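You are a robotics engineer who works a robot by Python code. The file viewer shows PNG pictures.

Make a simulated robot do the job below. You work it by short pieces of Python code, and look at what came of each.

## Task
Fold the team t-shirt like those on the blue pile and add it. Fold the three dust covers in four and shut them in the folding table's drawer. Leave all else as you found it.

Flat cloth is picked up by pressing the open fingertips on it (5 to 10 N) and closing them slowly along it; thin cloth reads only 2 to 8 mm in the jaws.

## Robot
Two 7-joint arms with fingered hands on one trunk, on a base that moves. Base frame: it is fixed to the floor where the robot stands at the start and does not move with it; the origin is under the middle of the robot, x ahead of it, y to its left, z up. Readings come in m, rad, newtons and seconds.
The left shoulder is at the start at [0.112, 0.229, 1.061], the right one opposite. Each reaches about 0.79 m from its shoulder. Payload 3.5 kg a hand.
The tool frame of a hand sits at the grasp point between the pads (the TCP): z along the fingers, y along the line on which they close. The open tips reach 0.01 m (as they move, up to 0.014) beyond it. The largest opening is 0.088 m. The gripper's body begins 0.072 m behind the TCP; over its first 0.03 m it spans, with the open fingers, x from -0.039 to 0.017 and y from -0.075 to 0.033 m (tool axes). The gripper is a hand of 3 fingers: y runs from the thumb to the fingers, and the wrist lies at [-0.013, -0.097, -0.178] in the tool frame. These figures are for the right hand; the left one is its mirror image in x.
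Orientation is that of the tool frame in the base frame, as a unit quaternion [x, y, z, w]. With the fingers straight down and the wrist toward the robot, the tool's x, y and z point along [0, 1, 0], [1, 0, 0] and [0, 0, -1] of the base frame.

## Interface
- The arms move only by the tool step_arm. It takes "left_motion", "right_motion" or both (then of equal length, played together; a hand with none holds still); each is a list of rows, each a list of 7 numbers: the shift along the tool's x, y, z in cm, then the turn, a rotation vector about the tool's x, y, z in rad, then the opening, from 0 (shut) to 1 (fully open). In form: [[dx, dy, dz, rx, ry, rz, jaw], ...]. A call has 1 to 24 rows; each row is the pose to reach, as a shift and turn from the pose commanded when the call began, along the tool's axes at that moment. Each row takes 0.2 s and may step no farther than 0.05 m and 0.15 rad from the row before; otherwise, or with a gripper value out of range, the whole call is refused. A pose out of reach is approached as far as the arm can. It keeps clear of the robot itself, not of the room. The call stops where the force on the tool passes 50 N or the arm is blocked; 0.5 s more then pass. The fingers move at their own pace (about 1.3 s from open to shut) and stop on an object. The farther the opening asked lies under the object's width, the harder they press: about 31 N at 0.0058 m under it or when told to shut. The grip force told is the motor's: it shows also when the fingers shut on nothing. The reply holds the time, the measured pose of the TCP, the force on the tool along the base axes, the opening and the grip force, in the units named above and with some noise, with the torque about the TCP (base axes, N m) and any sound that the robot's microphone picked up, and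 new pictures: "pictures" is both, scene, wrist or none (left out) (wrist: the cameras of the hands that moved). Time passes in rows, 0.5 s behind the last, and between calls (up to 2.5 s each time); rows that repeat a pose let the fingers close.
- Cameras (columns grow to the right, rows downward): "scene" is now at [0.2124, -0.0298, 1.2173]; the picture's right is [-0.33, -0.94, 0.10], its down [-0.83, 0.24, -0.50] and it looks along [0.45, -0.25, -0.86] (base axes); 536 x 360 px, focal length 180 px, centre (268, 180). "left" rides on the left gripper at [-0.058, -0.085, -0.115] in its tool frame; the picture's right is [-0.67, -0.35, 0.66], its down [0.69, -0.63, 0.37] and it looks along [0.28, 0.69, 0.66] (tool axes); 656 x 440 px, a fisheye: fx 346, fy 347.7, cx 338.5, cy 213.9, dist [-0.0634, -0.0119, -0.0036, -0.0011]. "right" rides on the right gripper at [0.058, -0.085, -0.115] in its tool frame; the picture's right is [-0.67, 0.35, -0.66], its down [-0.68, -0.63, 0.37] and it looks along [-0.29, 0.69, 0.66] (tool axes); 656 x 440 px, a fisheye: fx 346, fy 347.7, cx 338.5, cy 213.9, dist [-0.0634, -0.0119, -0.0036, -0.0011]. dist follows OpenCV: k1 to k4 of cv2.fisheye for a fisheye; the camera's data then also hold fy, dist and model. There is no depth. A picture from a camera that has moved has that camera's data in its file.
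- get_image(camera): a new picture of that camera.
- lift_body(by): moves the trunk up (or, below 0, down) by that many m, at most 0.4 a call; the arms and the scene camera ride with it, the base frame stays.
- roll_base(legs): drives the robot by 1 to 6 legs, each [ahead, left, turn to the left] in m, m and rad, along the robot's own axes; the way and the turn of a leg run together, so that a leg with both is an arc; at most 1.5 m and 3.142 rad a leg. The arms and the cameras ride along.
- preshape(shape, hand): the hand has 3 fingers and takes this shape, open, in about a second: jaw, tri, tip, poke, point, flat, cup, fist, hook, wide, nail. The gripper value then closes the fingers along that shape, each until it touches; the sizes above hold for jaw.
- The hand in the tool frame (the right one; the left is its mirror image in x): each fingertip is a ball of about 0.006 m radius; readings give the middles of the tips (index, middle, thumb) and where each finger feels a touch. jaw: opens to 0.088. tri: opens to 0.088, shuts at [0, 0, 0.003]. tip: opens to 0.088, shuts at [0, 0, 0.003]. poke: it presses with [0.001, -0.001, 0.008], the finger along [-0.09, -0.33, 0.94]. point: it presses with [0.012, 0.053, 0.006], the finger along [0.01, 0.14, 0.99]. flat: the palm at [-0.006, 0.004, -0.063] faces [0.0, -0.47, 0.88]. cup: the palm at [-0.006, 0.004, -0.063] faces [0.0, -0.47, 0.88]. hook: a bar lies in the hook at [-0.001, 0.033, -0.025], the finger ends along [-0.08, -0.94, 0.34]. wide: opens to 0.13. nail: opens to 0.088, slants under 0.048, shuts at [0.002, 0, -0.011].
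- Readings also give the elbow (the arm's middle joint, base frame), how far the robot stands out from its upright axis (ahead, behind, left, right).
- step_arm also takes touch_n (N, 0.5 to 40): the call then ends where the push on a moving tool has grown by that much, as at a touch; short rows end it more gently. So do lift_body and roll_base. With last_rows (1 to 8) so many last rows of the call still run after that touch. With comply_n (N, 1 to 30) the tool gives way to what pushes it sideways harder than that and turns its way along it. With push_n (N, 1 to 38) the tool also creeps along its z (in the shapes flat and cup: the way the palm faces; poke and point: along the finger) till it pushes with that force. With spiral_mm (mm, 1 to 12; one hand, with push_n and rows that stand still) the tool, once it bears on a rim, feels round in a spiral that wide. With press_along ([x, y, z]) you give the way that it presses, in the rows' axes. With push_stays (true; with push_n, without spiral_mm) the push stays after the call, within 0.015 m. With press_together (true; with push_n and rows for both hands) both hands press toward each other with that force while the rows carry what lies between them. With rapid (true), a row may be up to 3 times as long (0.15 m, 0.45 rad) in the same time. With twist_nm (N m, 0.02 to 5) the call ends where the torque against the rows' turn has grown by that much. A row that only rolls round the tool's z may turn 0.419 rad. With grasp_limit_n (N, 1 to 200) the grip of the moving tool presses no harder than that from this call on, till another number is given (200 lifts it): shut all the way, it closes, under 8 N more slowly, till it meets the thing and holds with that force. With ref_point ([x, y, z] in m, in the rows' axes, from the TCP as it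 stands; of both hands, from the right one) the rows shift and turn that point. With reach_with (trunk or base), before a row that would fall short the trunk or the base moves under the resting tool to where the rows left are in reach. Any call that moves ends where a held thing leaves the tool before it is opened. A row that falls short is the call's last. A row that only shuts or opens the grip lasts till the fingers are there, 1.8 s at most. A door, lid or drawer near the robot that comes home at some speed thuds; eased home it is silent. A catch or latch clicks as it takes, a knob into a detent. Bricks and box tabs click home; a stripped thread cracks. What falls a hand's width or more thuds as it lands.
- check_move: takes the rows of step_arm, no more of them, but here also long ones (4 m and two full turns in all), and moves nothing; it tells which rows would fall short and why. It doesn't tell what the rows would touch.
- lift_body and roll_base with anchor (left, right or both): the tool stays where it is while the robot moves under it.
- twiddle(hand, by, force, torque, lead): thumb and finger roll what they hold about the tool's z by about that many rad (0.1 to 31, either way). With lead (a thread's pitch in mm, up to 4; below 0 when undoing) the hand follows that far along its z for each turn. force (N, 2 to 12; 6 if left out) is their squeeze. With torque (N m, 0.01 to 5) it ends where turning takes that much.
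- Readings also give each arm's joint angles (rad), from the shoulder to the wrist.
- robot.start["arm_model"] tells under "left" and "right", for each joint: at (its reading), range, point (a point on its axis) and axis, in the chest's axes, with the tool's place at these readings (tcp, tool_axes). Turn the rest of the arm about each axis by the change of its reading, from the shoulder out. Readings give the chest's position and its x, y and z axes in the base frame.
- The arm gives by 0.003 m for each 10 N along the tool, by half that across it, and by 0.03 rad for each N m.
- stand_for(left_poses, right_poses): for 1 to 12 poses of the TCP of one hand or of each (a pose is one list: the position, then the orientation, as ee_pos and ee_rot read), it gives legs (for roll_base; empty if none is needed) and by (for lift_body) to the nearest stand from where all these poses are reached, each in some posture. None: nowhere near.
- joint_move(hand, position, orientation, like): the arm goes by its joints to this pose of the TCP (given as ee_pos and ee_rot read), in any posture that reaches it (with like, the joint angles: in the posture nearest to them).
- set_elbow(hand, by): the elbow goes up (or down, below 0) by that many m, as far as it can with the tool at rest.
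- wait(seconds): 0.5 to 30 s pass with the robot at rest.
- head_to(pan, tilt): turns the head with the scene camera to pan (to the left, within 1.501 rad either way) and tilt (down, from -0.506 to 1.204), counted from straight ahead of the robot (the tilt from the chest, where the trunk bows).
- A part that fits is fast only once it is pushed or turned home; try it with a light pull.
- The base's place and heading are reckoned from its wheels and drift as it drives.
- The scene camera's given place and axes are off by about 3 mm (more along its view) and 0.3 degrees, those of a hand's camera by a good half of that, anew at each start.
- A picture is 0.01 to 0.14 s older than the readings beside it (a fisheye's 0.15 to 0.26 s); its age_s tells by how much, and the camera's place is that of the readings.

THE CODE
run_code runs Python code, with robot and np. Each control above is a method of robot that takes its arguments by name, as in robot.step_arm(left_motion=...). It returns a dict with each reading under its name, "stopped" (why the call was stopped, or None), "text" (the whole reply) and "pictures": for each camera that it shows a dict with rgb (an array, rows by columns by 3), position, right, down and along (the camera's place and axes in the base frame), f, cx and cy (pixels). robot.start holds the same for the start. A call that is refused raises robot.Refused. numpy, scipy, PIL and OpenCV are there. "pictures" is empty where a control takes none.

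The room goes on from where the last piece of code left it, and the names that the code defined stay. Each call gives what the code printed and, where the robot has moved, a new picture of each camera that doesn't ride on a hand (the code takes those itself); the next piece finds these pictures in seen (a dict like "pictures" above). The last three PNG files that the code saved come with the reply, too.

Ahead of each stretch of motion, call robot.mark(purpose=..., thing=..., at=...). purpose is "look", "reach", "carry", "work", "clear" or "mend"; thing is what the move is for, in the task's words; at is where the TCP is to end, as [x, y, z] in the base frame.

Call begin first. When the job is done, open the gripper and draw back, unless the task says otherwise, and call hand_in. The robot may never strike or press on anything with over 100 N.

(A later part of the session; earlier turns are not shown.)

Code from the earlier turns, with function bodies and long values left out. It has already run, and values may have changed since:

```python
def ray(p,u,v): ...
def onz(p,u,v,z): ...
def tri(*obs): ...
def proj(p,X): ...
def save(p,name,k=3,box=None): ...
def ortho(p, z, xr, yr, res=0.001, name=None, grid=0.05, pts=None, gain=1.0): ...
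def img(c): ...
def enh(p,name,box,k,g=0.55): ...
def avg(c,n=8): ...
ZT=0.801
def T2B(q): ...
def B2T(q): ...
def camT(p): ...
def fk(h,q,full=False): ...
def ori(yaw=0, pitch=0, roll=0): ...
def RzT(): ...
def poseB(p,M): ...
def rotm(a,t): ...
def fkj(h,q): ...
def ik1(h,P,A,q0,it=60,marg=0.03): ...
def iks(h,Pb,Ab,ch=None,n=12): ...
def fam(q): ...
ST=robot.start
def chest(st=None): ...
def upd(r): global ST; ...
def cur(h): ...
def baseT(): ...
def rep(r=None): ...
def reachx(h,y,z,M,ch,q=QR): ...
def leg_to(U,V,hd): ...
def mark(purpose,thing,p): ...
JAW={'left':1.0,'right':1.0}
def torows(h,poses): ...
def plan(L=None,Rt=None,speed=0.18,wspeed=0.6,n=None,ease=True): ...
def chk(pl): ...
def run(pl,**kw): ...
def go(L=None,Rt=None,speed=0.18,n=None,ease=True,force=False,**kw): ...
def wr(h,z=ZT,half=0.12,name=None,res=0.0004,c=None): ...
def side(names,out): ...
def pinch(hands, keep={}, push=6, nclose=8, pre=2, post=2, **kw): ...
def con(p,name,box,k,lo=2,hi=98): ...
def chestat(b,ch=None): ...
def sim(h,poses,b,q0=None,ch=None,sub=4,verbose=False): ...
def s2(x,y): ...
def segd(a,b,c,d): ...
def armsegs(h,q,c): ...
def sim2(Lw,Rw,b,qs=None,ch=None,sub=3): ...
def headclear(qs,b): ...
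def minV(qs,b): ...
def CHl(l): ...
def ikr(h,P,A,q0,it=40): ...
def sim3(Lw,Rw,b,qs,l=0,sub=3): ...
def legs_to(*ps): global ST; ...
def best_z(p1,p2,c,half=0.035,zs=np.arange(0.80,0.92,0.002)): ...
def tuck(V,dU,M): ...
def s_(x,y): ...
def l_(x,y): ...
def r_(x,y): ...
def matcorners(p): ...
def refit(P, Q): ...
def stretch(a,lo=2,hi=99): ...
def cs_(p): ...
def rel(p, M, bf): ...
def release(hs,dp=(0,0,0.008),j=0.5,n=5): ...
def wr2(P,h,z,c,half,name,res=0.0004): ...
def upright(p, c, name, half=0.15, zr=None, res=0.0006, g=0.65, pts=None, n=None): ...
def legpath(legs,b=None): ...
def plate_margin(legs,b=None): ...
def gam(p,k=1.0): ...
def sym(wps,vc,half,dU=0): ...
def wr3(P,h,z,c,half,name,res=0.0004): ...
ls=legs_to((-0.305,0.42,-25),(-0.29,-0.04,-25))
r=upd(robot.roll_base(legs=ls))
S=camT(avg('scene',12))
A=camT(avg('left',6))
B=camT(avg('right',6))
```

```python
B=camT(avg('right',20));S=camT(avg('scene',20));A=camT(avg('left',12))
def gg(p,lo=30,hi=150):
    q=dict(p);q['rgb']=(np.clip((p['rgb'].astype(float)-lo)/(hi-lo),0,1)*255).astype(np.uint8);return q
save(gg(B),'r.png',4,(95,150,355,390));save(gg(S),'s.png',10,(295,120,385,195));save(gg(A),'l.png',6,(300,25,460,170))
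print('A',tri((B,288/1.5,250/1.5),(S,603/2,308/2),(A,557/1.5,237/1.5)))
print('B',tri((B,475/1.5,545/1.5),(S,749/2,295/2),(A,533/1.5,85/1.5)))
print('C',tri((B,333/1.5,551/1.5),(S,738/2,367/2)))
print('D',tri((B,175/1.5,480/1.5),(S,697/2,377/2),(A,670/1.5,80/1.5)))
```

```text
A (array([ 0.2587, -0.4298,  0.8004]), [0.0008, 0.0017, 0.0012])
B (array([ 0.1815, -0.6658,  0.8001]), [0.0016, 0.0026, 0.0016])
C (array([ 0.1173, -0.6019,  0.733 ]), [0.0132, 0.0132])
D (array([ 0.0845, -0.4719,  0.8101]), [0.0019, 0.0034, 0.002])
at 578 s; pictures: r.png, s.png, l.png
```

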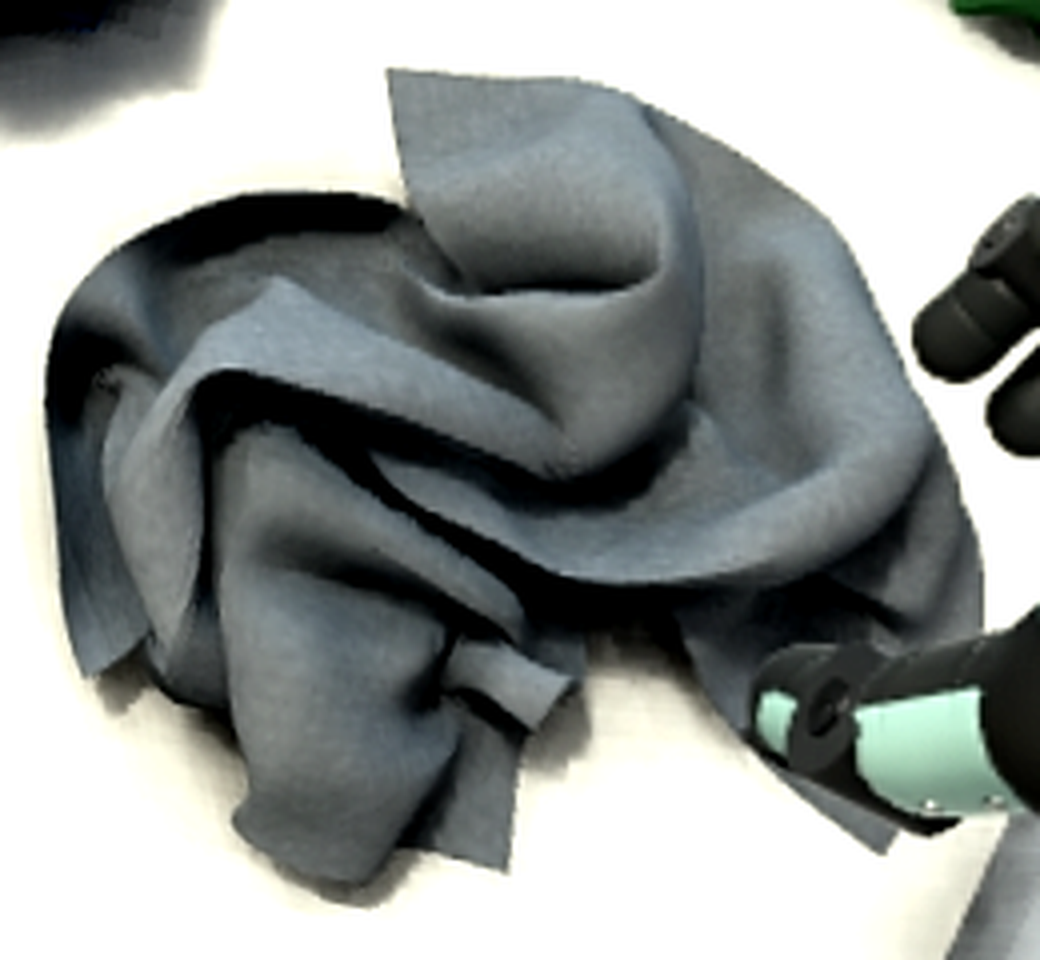

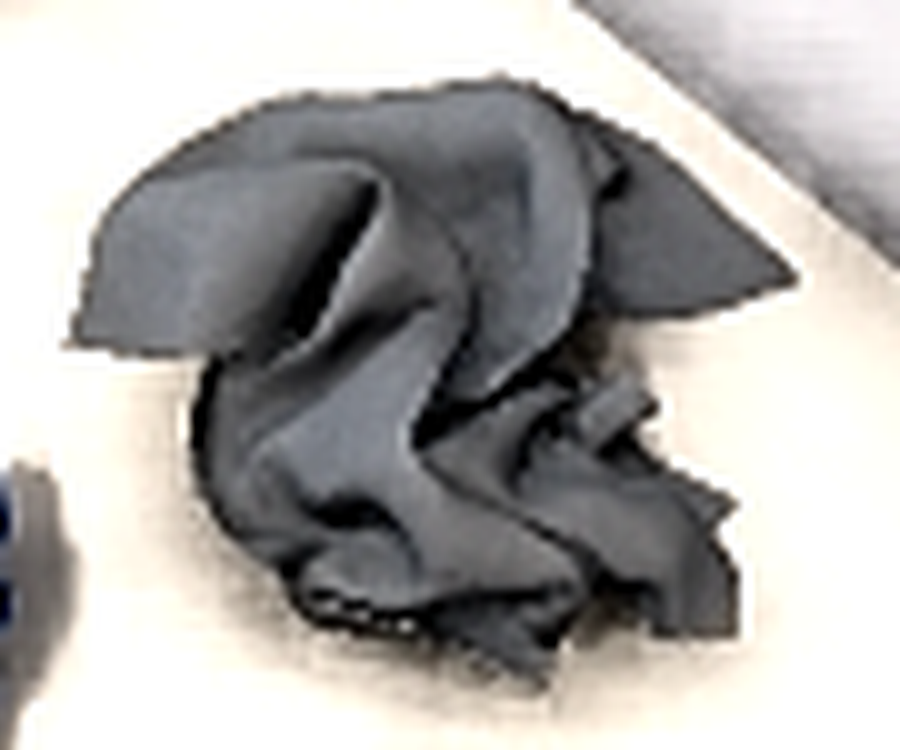

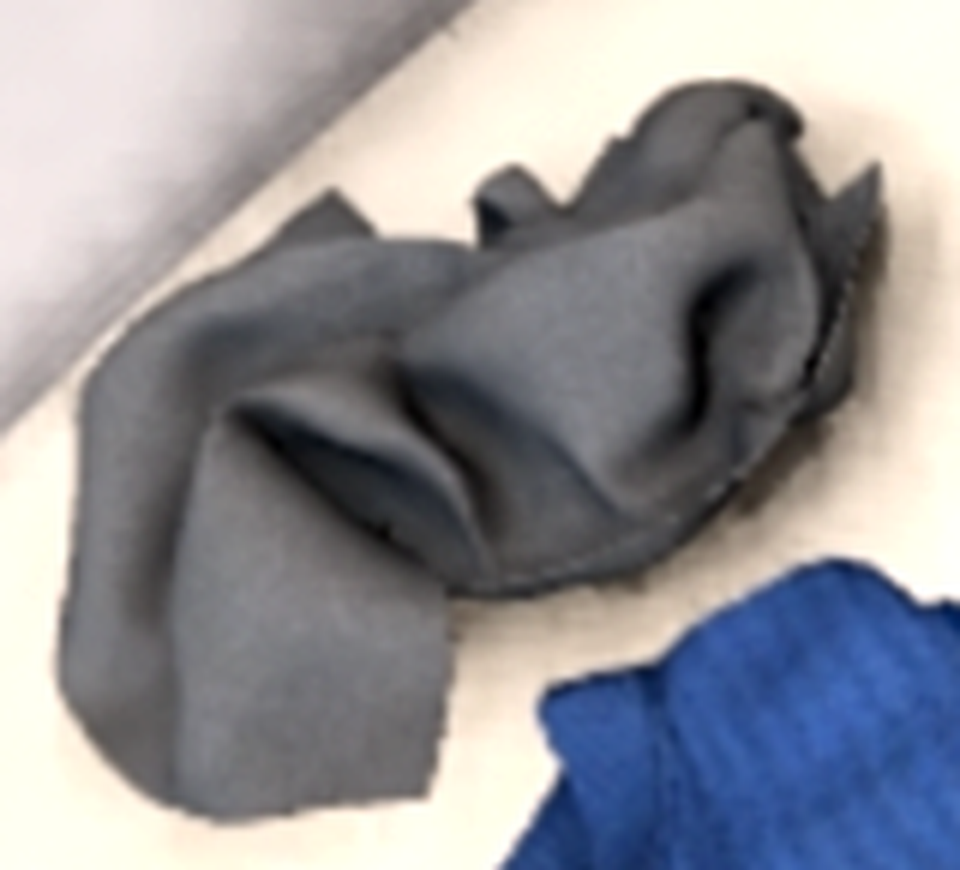

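```python
print('wall foot', onz(S,690/2,520/2,0.0).round(3), onz(S,850/2,715/2,0.0).round(3),' table corner',onz(S,893/2,397/2,ZT).round(3),onz(S,610/2,165/2,ZT).round(3))
ortho(gg(B),0.803,(0.04,0.38),(-0.74,-0.36),res=0.0004,name='a.png',grid=0.02)
q0={h:np.array(ST[h+'_joint angles']) for h in('left','right')}
for b in [tuple(baseT()),(-0.29,-0.10,-28),(-0.29,-0.10,-35)]:
  for yr in (0,-10):
    Lw=[([0.275,-0.445,0.90],ori(-50)),([0.275,-0.445,0.812],ori(-50))];Rw=[([0.205,-0.657,0.90],ori(yr)),([0.205,-0.657,0.812],ori(yr))]
    o,q=sim3(Lw,Rw,b,q0,-0.01);print(np.round(b,2),yr,o)
print(chk(plan(Lw,Rw)))
```

```text
wall foot [-0.014 -0.718  0.   ] [-0.527 -0.776  0.   ]  table corner [-0.046 -0.688  0.801] [ 0.682 -0.708  0.801]
[ -0.29  -0.05 -25.01] 0 {'err': 0.0, 'clear': 0.14, 'el': 0.98, 'head': 0.209, 'minV': -0.72}
[ -0.29  -0.05 -25.01] -10 {'err': 0.0, 'clear': 0.124, 'el': 0.98, 'head': 0.209, 'minV': -0.71}
[ -0.29  -0.1  -28.  ] 0 {'err': 0.0, 'clear': 0.14, 'el': 0.97, 'head': 0.257, 'minV': -0.72}
[ -0.29  -0.1  -28.  ] -10 {'err': 0.0, 'clear': 0.124, 'el': 0.97, 'head': 0.257, 'minV': -0.71}
[ -0.29  -0.1  -35.  ] 0 {'err': 0.0, 'clear': 0.14, 'el': 0.97, 'head': 0.279, 'minV': -0.72}
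[ -0.29  -0.1  -35.  ] -10 {'err': 0.0, 'clear': 0.124, 'el': 0.97, 'head': 0.279, 'minV': -0.71}
every row is in reach
at 578 s; pictures: scene, a.png
```

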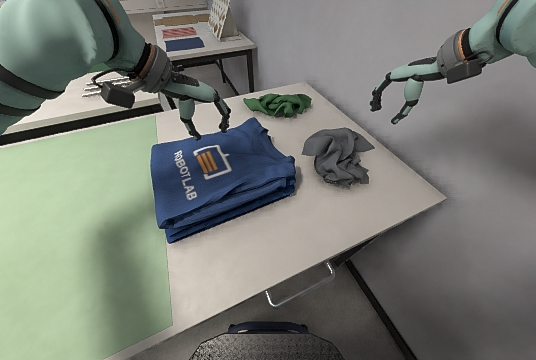

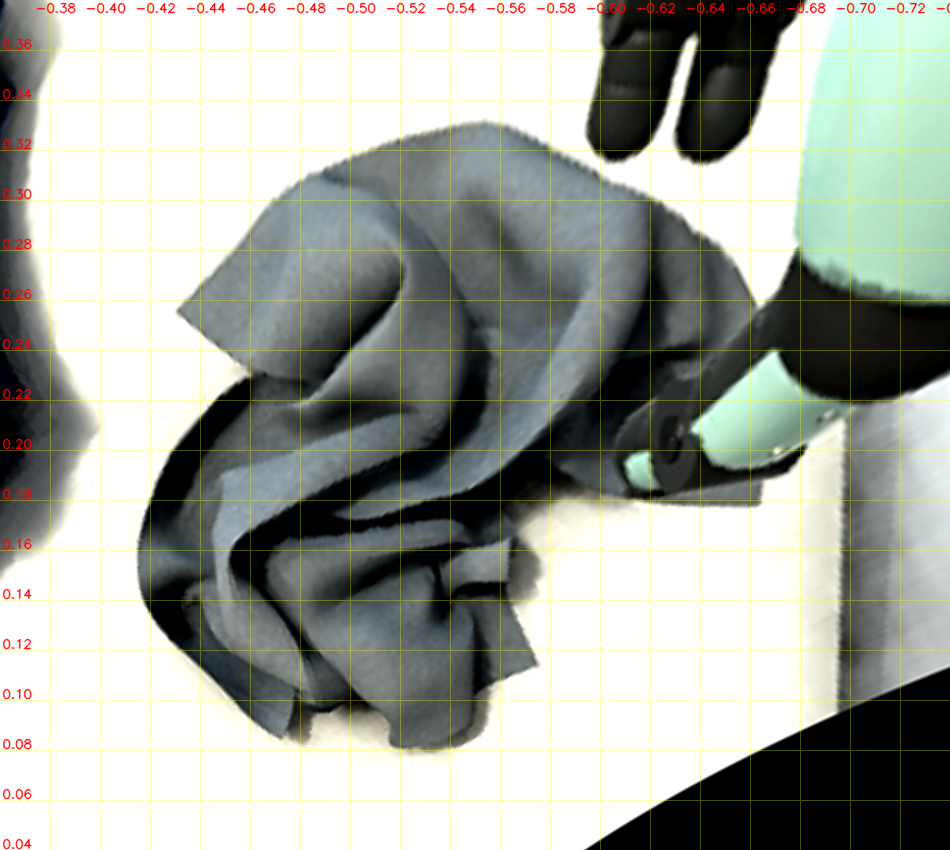

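```python
enh(S,'s.png',(320,240,450,360),7,g=0.5)
ortho(S,0.0,(-0.7,0.1),(-1.0,-0.5),res=0.001,name='a.jpg',gain=2.0);ortho(B,0.0,(-0.7,0.1),(-1.0,-0.5),res=0.001,name='b.jpg',gain=2.0);side(['a.jpg','b.jpg'],'a.png')
```

```text
at 578 s; pictures: s.png, a.png
```

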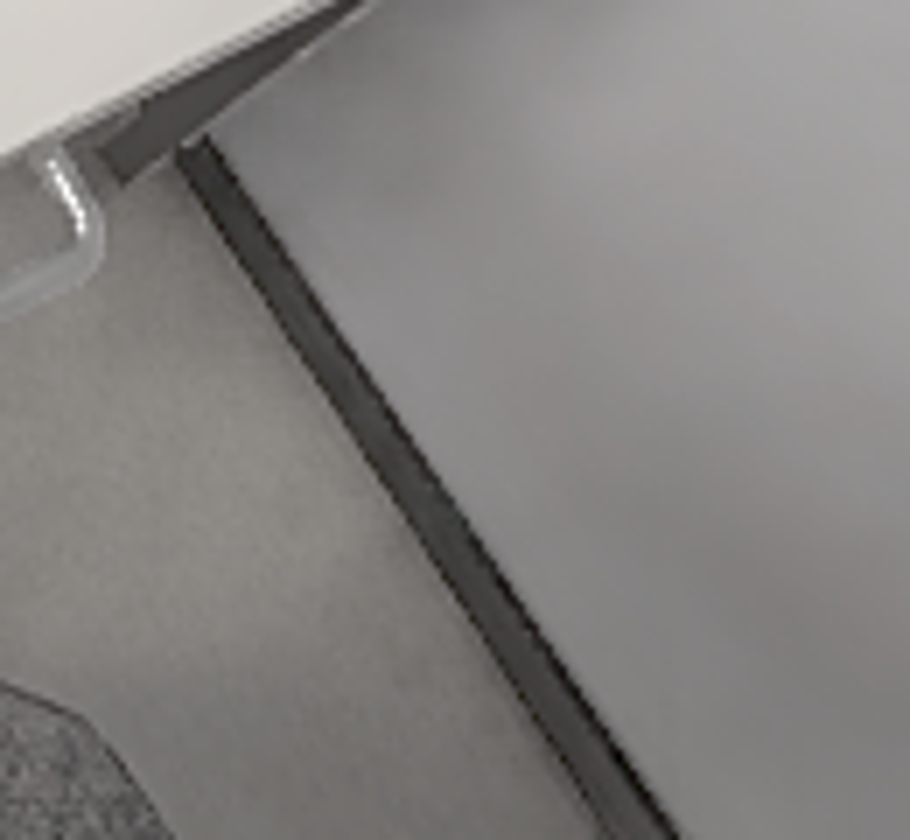

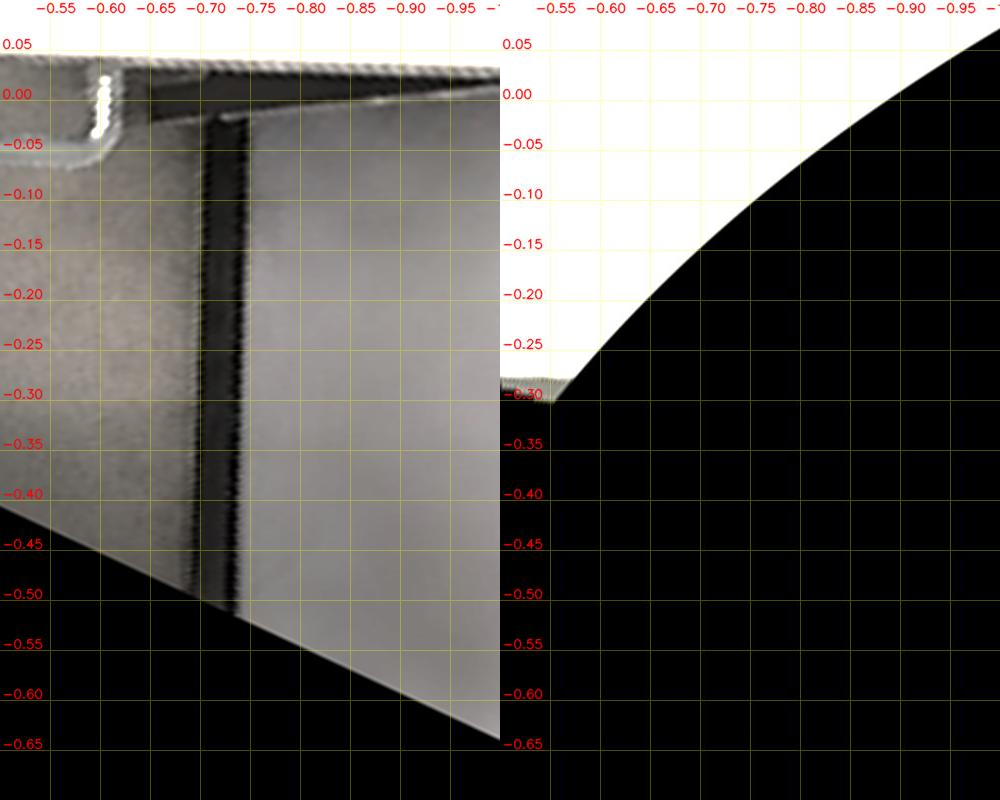

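```python
q0={h:np.array(ST[h+'_joint angles']) for h in('left','right')}
Lw=[([0.255,-0.40,0.96],ori(-78),0.4),([0.255,-0.452,0.88],ori(-70),0.4)];Rw=[([0.11,-0.50,0.94],ori(0),0.36),([0.10,-0.468,0.875],ori(0),0.36)]
print(sim3([w[:2] for w in Lw]+[([0.255,-0.455,0.812],ori(-70))],[w[:2] for w in Rw]+[([0.10,-0.468,0.812],ori(0))],tuple(baseT()),q0,-0.01)[0])
print(chk(plan(Lw+[([0.255,-0.455,0.812],ori(-70))],Rw+[([0.10,-0.468,0.812],ori(0))])))
```

```text
{'err': 0.0, 'clear': 0.051, 'el': 0.98, 'head': 0.222, 'minV': -0.68}
every row is in reach
at 578 s; pictures: scene
```

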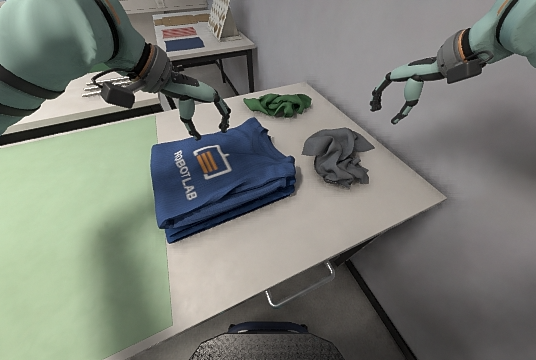

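```python
mark('reach','grey dust cover',[0.255,-0.455,0.815])
r=go(Lw,Rw,speed=0.18);rep(r)
A=camT(avg('left',10));B=camT(avg('right',10))
save(gg(B),'r.png',1.8);save(gg(A),'l.png',1.8)
wr3(gg(A),'left',0.803,(0.22,-0.47),0.08,'a.jpg',0.0003);wr3(gg(B),'right',0.808,(0.13,-0.47),0.08,'b.jpg',0.0003);side(['a.jpg','b.jpg'],'a.png')
```

```text
t 580.5 stopped: None | base [ -0.291  -0.053 -25.006]
  left [ 0.2581 -0.4531  0.879 ] yaw -70 z [ 0.  0. -1.] F [0.1, 1.0, -0.5] open 0.0347 grip 0.2 q [ 1.87  0.25 -1.05  0.85  1.61 -1.27  0.56] el [ 0.16 -0.08  1.02]
  right [ 0.098  -0.4689  0.8755] yaw 0 z [ 0. -0. -1.] F [1.0, 0.6, -0.8] open 0.0326 grip 0.1 q [ 1.23  1.41 -0.71  2.17  1.64 -1.38  1.06] el [-0.25 -0.62  1.02]
  >> left joints allow a turn about the tool's z of: [0.349, -1.047]
  >> right joints allow a turn about the tool's z of: [1.222, -1.745]
at 581 s; pictures: scene, r.png, l.png, a.png
```

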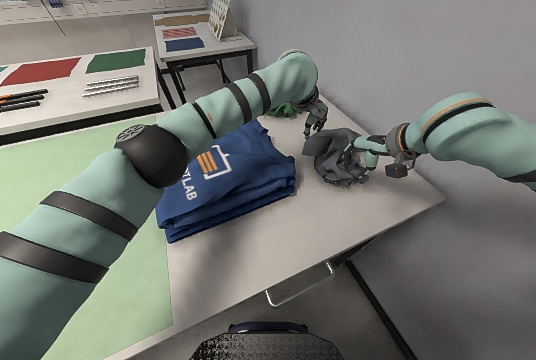

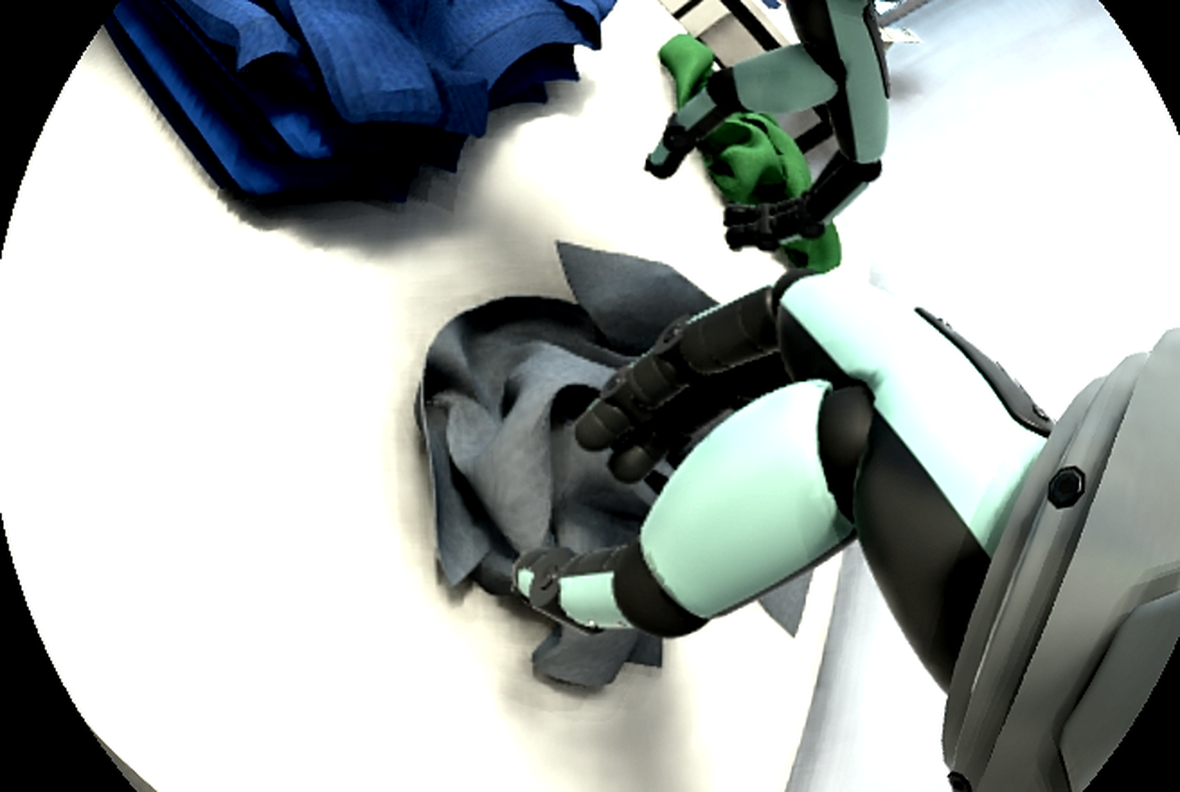

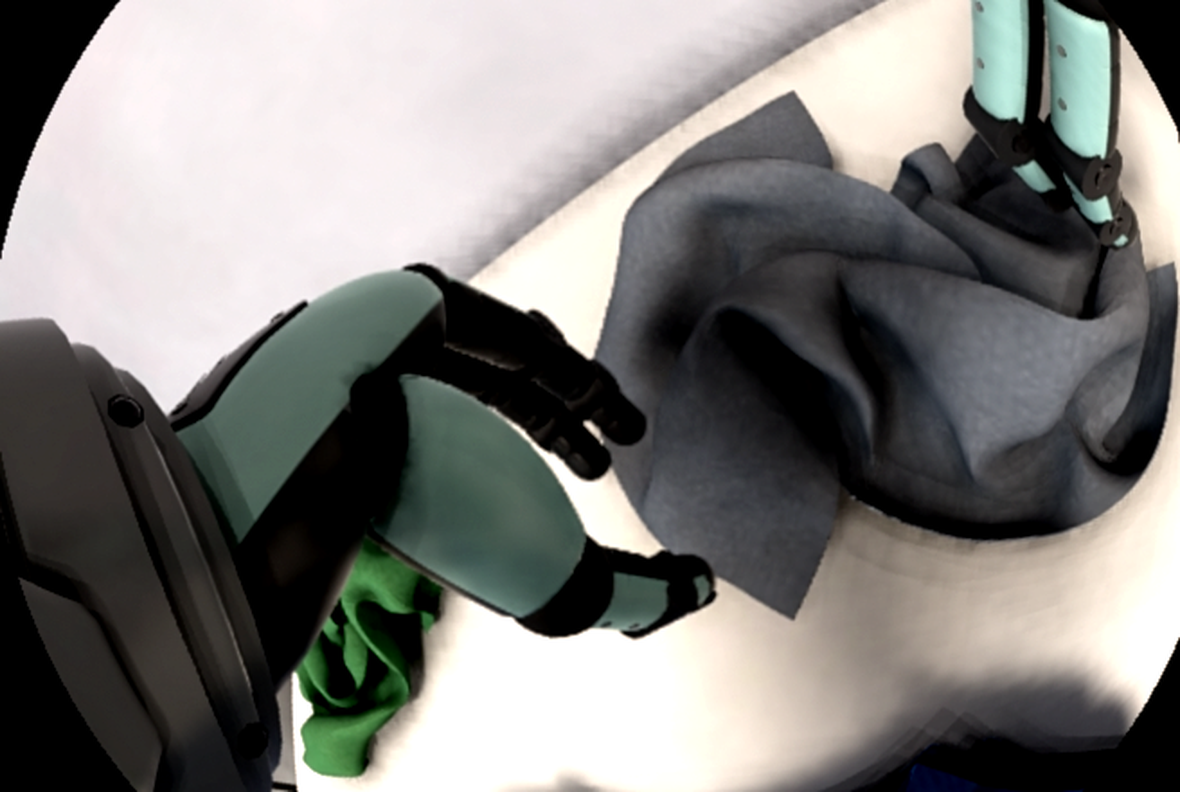

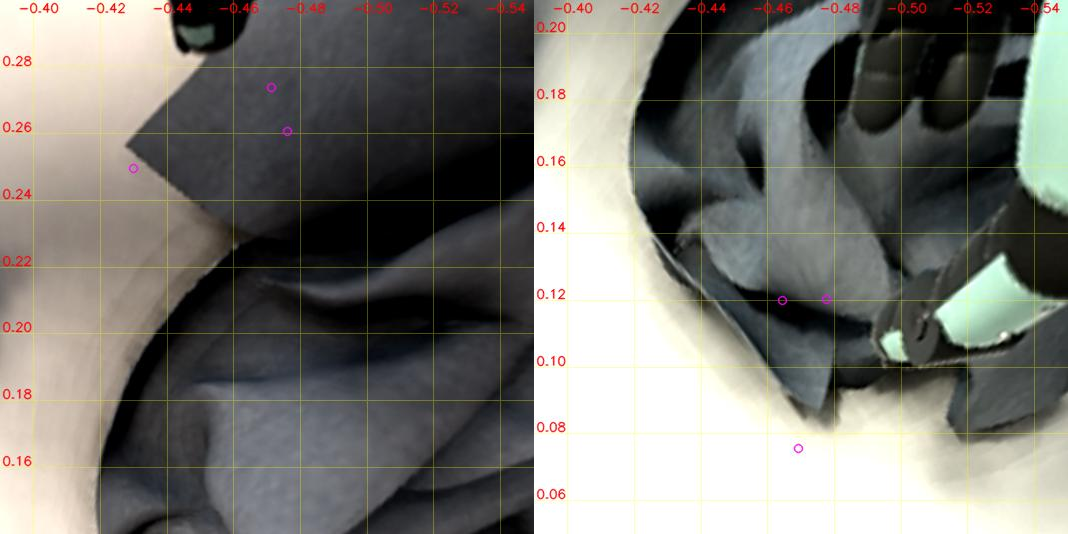

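```python
import inspect
print(cur('left'),cur('right'),baseT(),JAW)
```

```text
(array([ 0.2581, -0.4531,  0.879 ]), array([[ 0.9412,  0.3379,  0.0019],
       [ 0.3379, -0.9412,  0.0006],
       [ 0.002 ,  0.0001, -1.    ]])) (array([ 0.098 , -0.4689,  0.8755]), array([[-0.004 ,  1.    ,  0.0031],
       [ 1.    ,  0.004 , -0.0025],
       [-0.0025,  0.0031, -1.    ]])) [ -0.2906  -0.0532 -25.006 ] {'left': 0.4, 'right': 0.36}
at 581 s; pictures: none, as the robot has not moved
```

```python
PS=avg('scene'); PL=avg('left',4); PR=avg('right',4)
save(PS,'s.png',3); save(PL,'l.png',2); save(PR,'r.png',2)
```

```text
at 581 s; pictures: s.png, l.png, r.png
```

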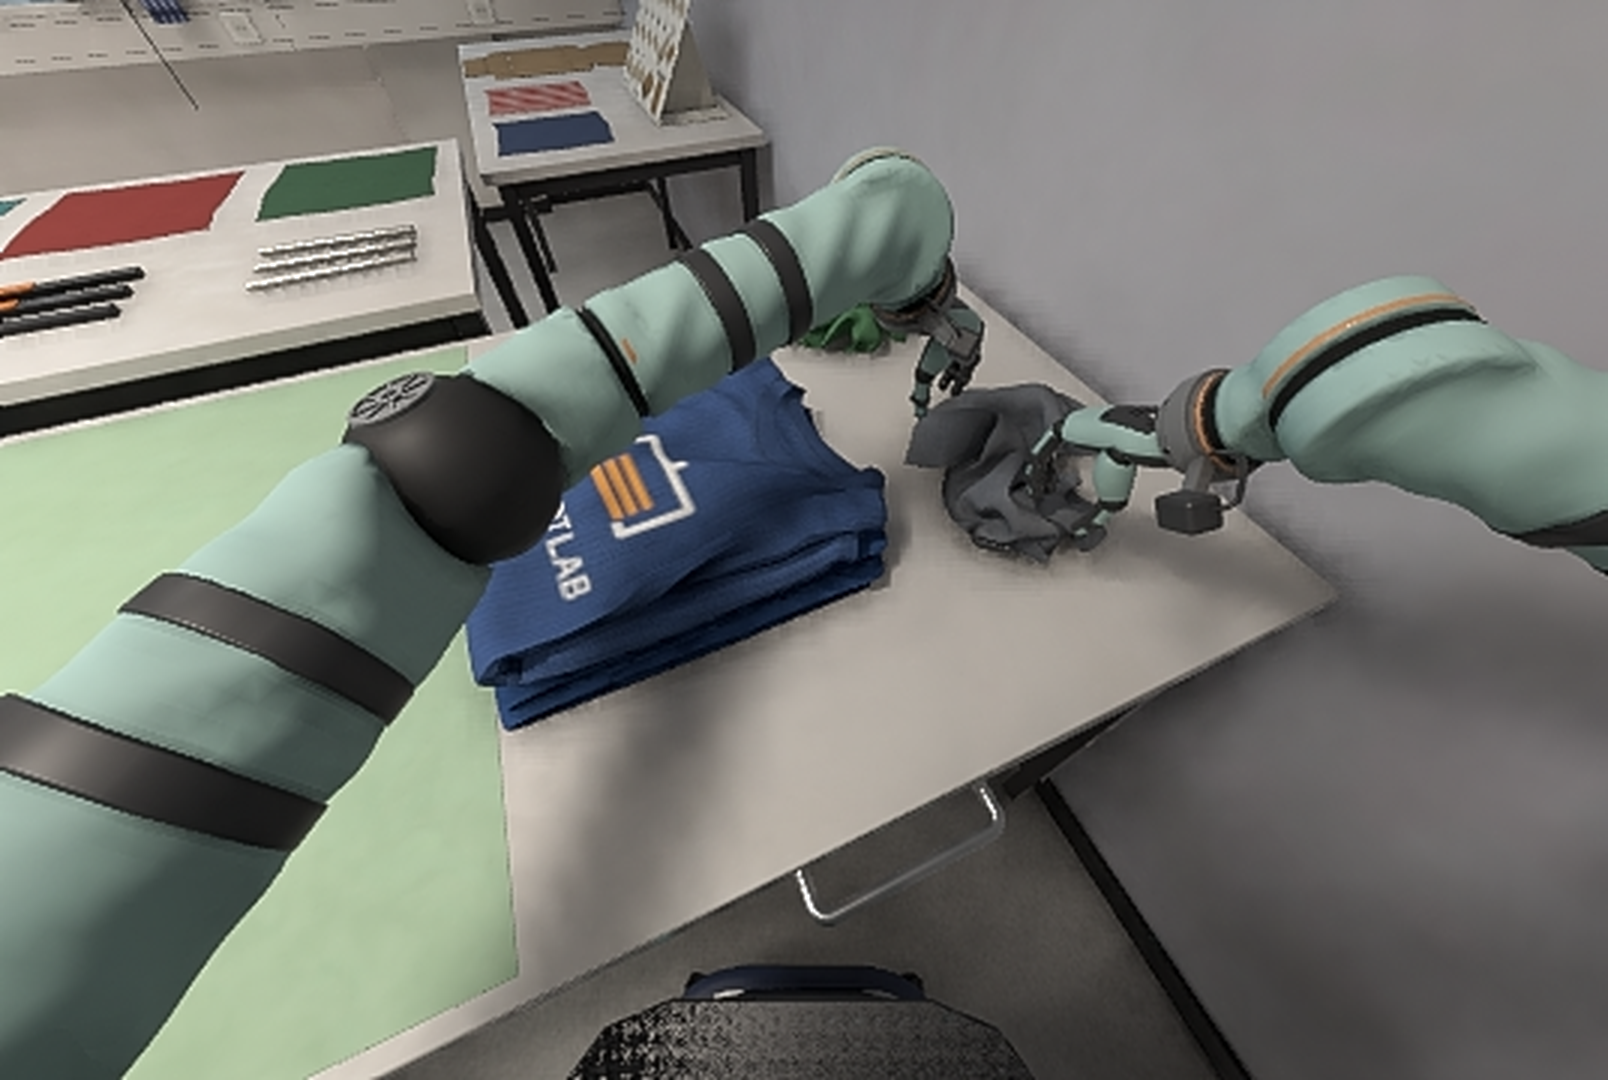

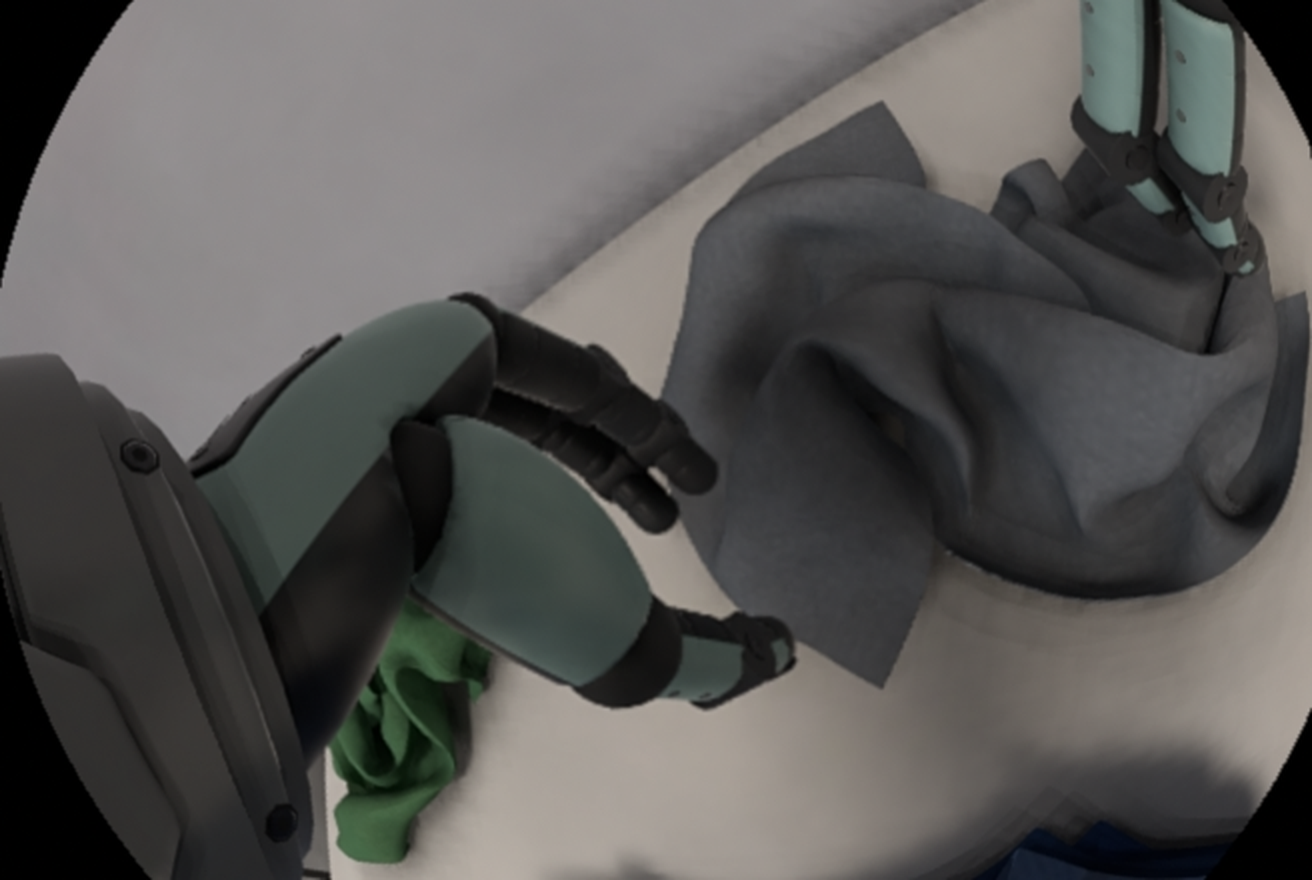

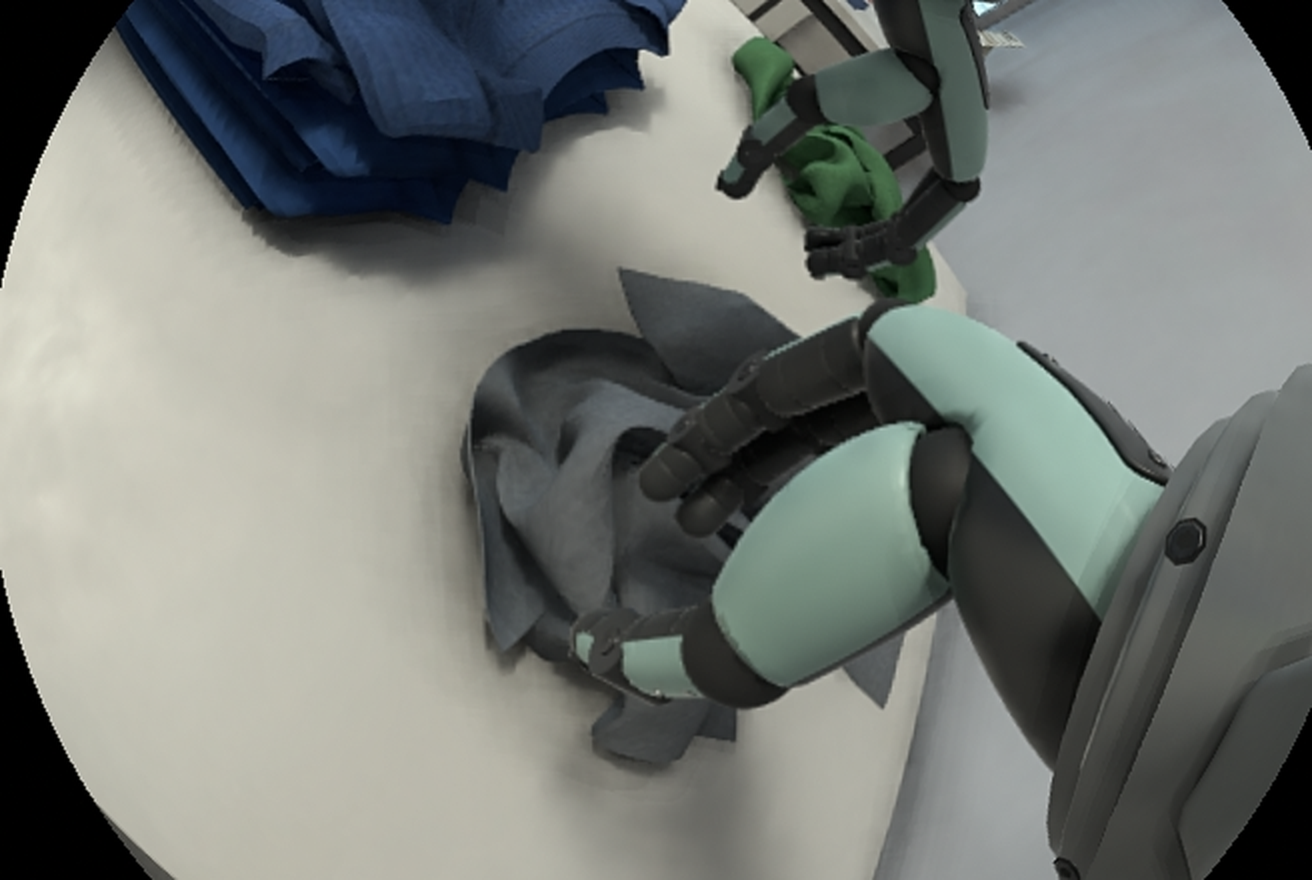

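```python
PR=avg('right',8);PL=avg('left',8)
save(gg(PR,10,140),'r.png',8,(215,190,345,345)); save(gg(PL,10,130),'l.png',8,(546,100,656,310)); save(gg(PS,10,140),'s.png',12,(300,140,380,200))
```

```text
at 581 s; pictures: r.png, l.png, s.png
```

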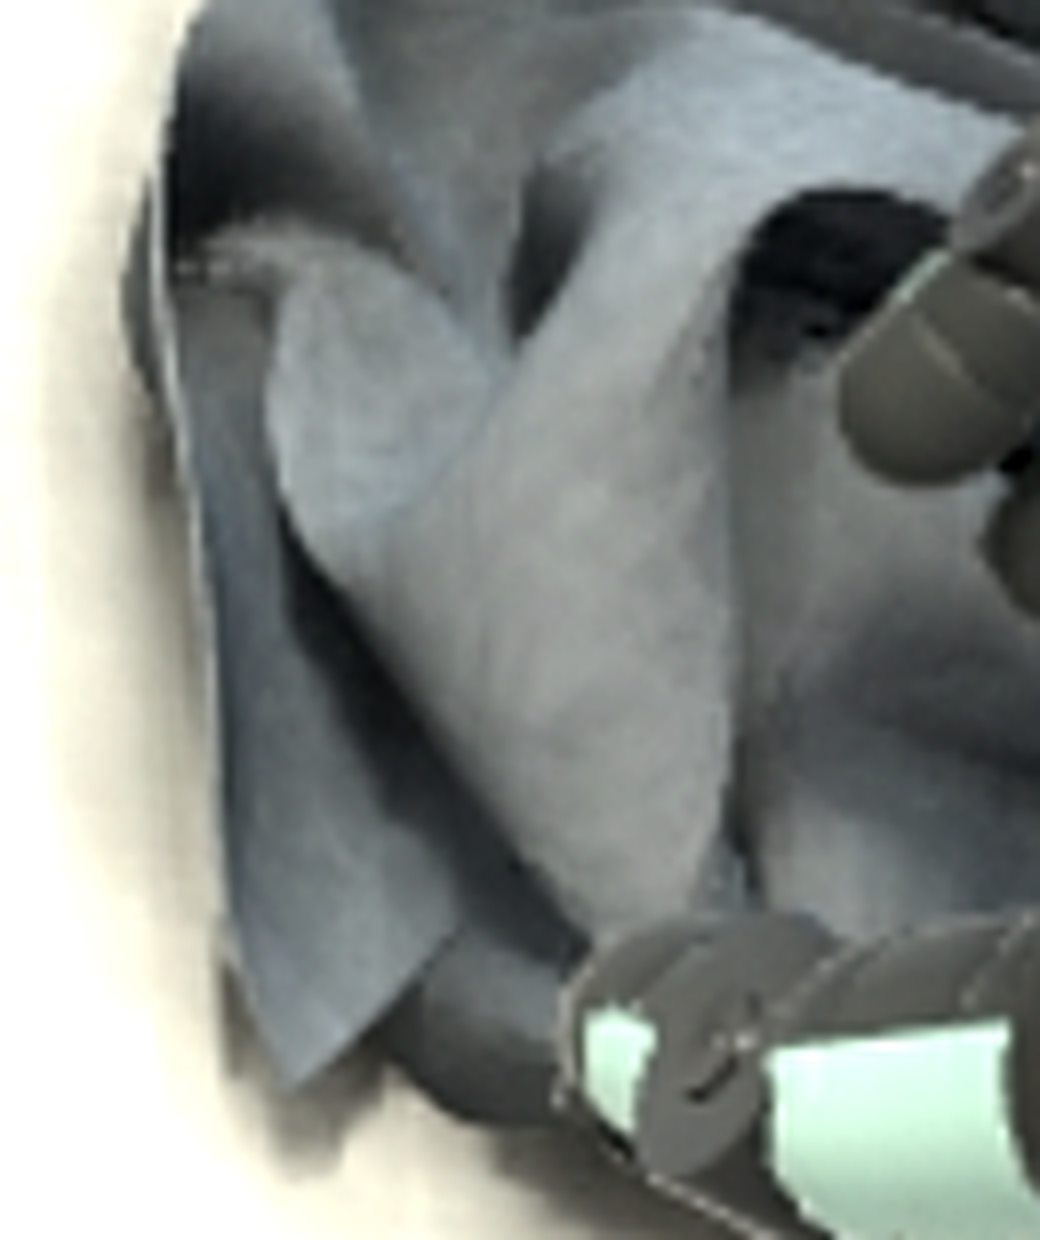

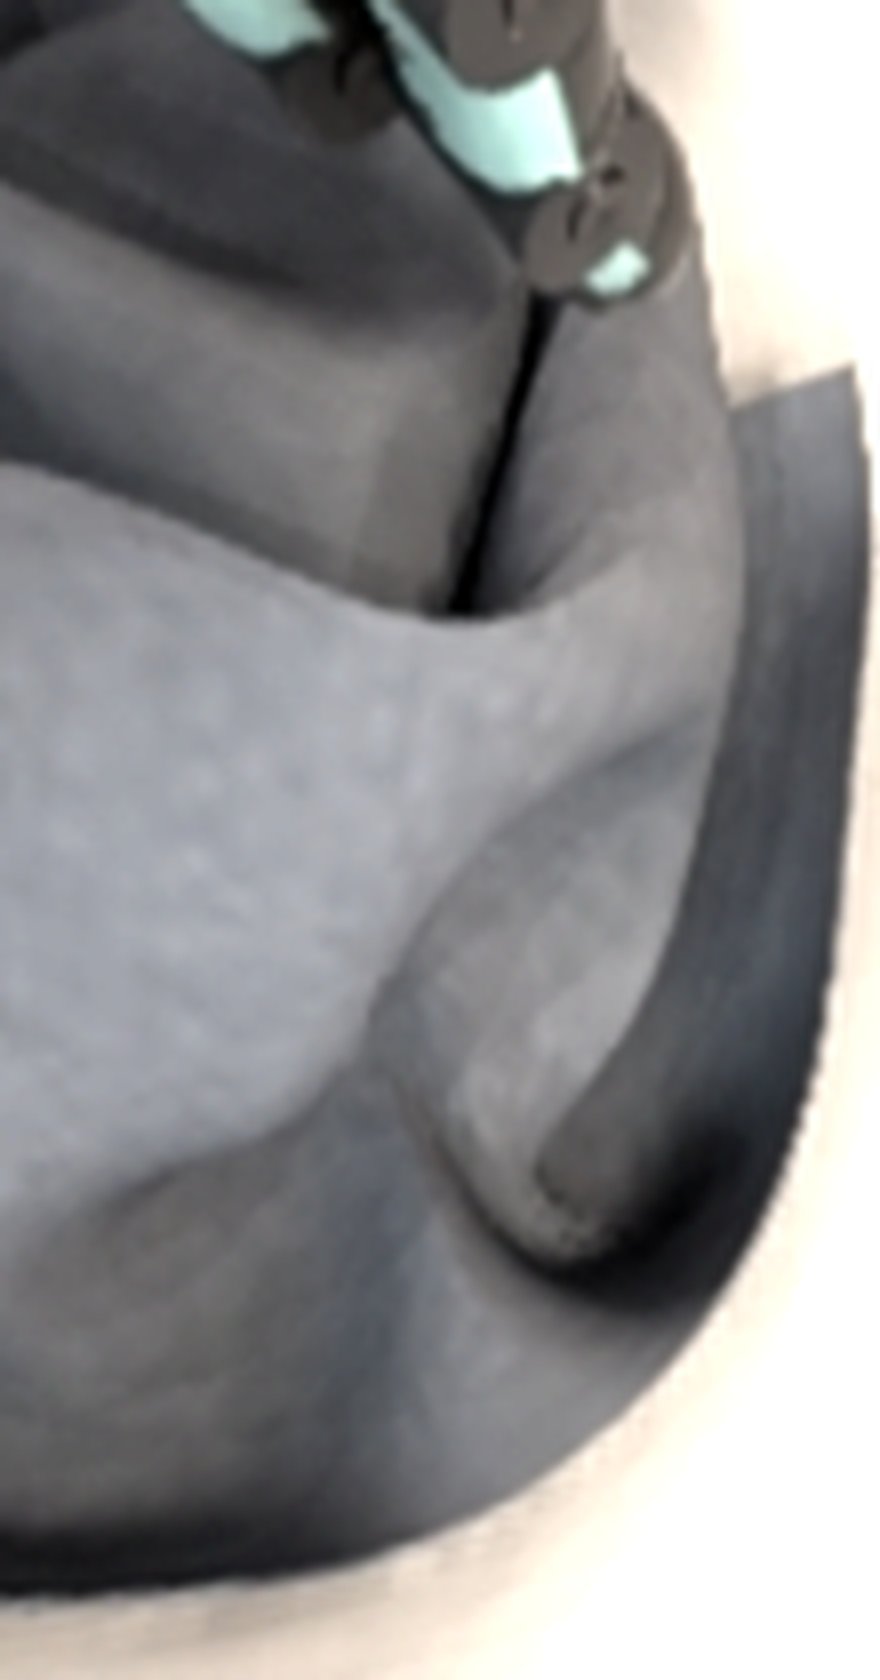

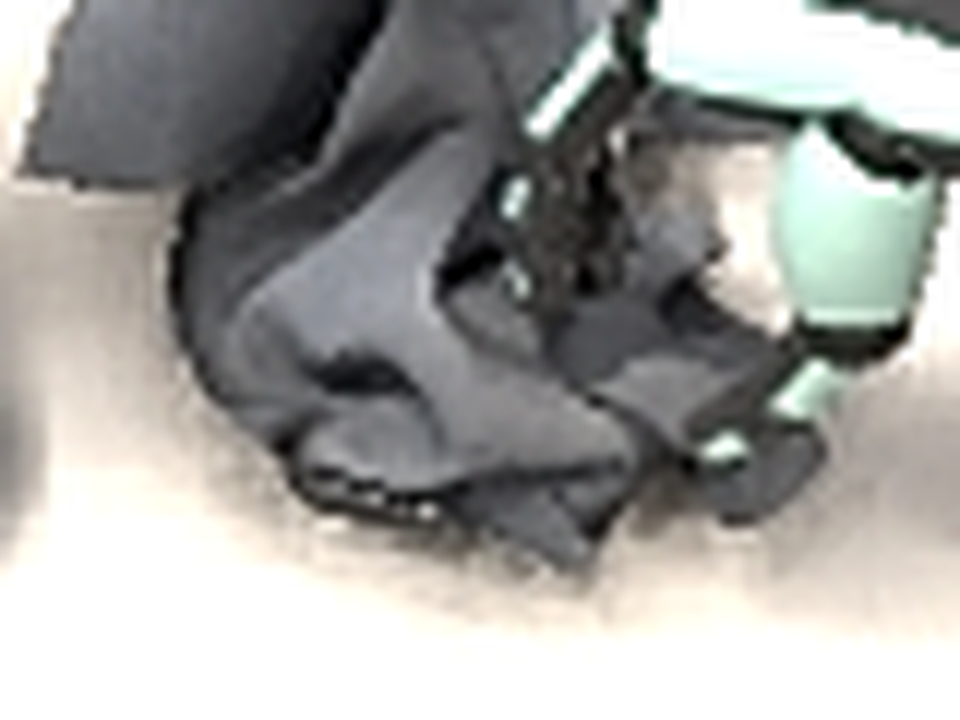

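```python
print(tri((PR,250.8,325.5),(PL,652.1,145.3)), tri((PR,250.8,325.5),(PS,349,187)),tri((PR,250.8,325.5),(PL,652.1,145.3),(PS,349,187)))
# crease root
print(tri((PR,215+270/8-.5,190+270/8-.5),(PL,546+545/8-.5,100+1190/8-.5)))
# A tip
print(tri((PR,621/2-.5,268/2-.5),(PL,883/2-.5,688/2-.5)),tri((PR,621/2-.5,268/2-.5),(PS,300+20/12-.5,140+178/12-.5)))
# rim: stereo via rays
def rim_pts(pa,la,pb,lb):
    out=[]
    from scipy.interpolate import interp1d
    lb=np.array(lb,float);t=np.r_[0,np.cumsum(np.linalg.norm(np.diff(lb,axis=0),axis=1))];lbb=interp1d(t,lb,axis=0)(np.linspace(0,t[-1],200))
    for a in la:
        best=min((tri((pa,*a),(pb,*b)) for b in lbb),key=lambda x:x[1][0]);out.append(best[0])
    return np.array(out)
la=[(215+x/8-.5,190+y/8-.5) for x,y in[(290,1088),(228,920),(215,700),(190,480),(158,280),(175,40)]]
lb=[(546+x/8-.5,100+y/8-.5) for x,y in[(853,366),(868,500),(860,750),(830,1000),(790,1170),(700,1320),(550,1470),(350,1565),(100,1595),(0,1600)]]
print(rim_pts(PR,la,PL,lb).round(3))
la=[(215+x/8-.5,190+y/8-.5) for x,y in[(350,1030),(420,970),(455,930)]]
for a in la: print(onz(PR,*a,0.805).round(3),onz(PR,*a,0.812).round(3))
print('fold edge');
for x,y in[(275,450),(320,560),(420,720),(520,860),(590,940)]:
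    a=(215+x/8-.5,190+y/8-.5);print(onz(PR,*a,0.82).round(3),onz(PR,*a,0.83).round(3))
wr3(gg(PR,10,140),'right',0.812,(0.115,-0.47),0.07,'r.png',res=0.00015)
wr3(gg(PL,10,140),'right',0.812,(0.115,-0.47),0.07,'l.png',res=0.00015)
wr3(gg(PL,10,140),'left',0.804,(0.255,-0.46),0.07,'s.png',res=0.0002)
```

```text
(array([ 0.4951, -0.5515,  0.8167]), [0.0008, 0.0008]) (array([ 0.5002, -0.5579,  0.8049]), [0.0014, 0.0014]) (array([ 0.4966, -0.5506,  0.8166]), [0.0023, 0.0011, 0.003])
(array([ 0.558 , -0.5296,  0.8086]), [0.001, 0.001])
(array([ 0.6728, -0.5469,  0.8046]), [0.0014, 0.0014]) (array([ 0.6791, -0.5498,  0.7986]), [0.001, 0.001])
[[ 0.495 -0.551  0.817]
 [ 0.504 -0.543  0.819]
 [ 0.516 -0.535  0.824]
 [ 0.528 -0.526  0.827]
 [ 0.601 -0.543  0.727]
 [ 0.558 -0.511  0.827]]
[ 0.505 -0.561  0.805] [ 0.503 -0.557  0.812]
[ 0.513 -0.565  0.805] [ 0.51  -0.561  0.812]
[ 0.517 -0.567  0.805] [ 0.514 -0.563  0.812]
fold edge
[ 0.538 -0.533  0.82 ] [ 0.532 -0.53   0.83 ]
[ 0.532 -0.54   0.82 ] [ 0.526 -0.536  0.83 ]
[ 0.525 -0.551  0.82 ] [ 0.52  -0.547  0.83 ]
[ 0.518 -0.563  0.82 ] [ 0.514 -0.558  0.83 ]
[ 0.515 -0.57   0.82 ] [ 0.511 -0.565  0.83 ]
at 581 s; pictures: r.png, l.png, s.png
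```

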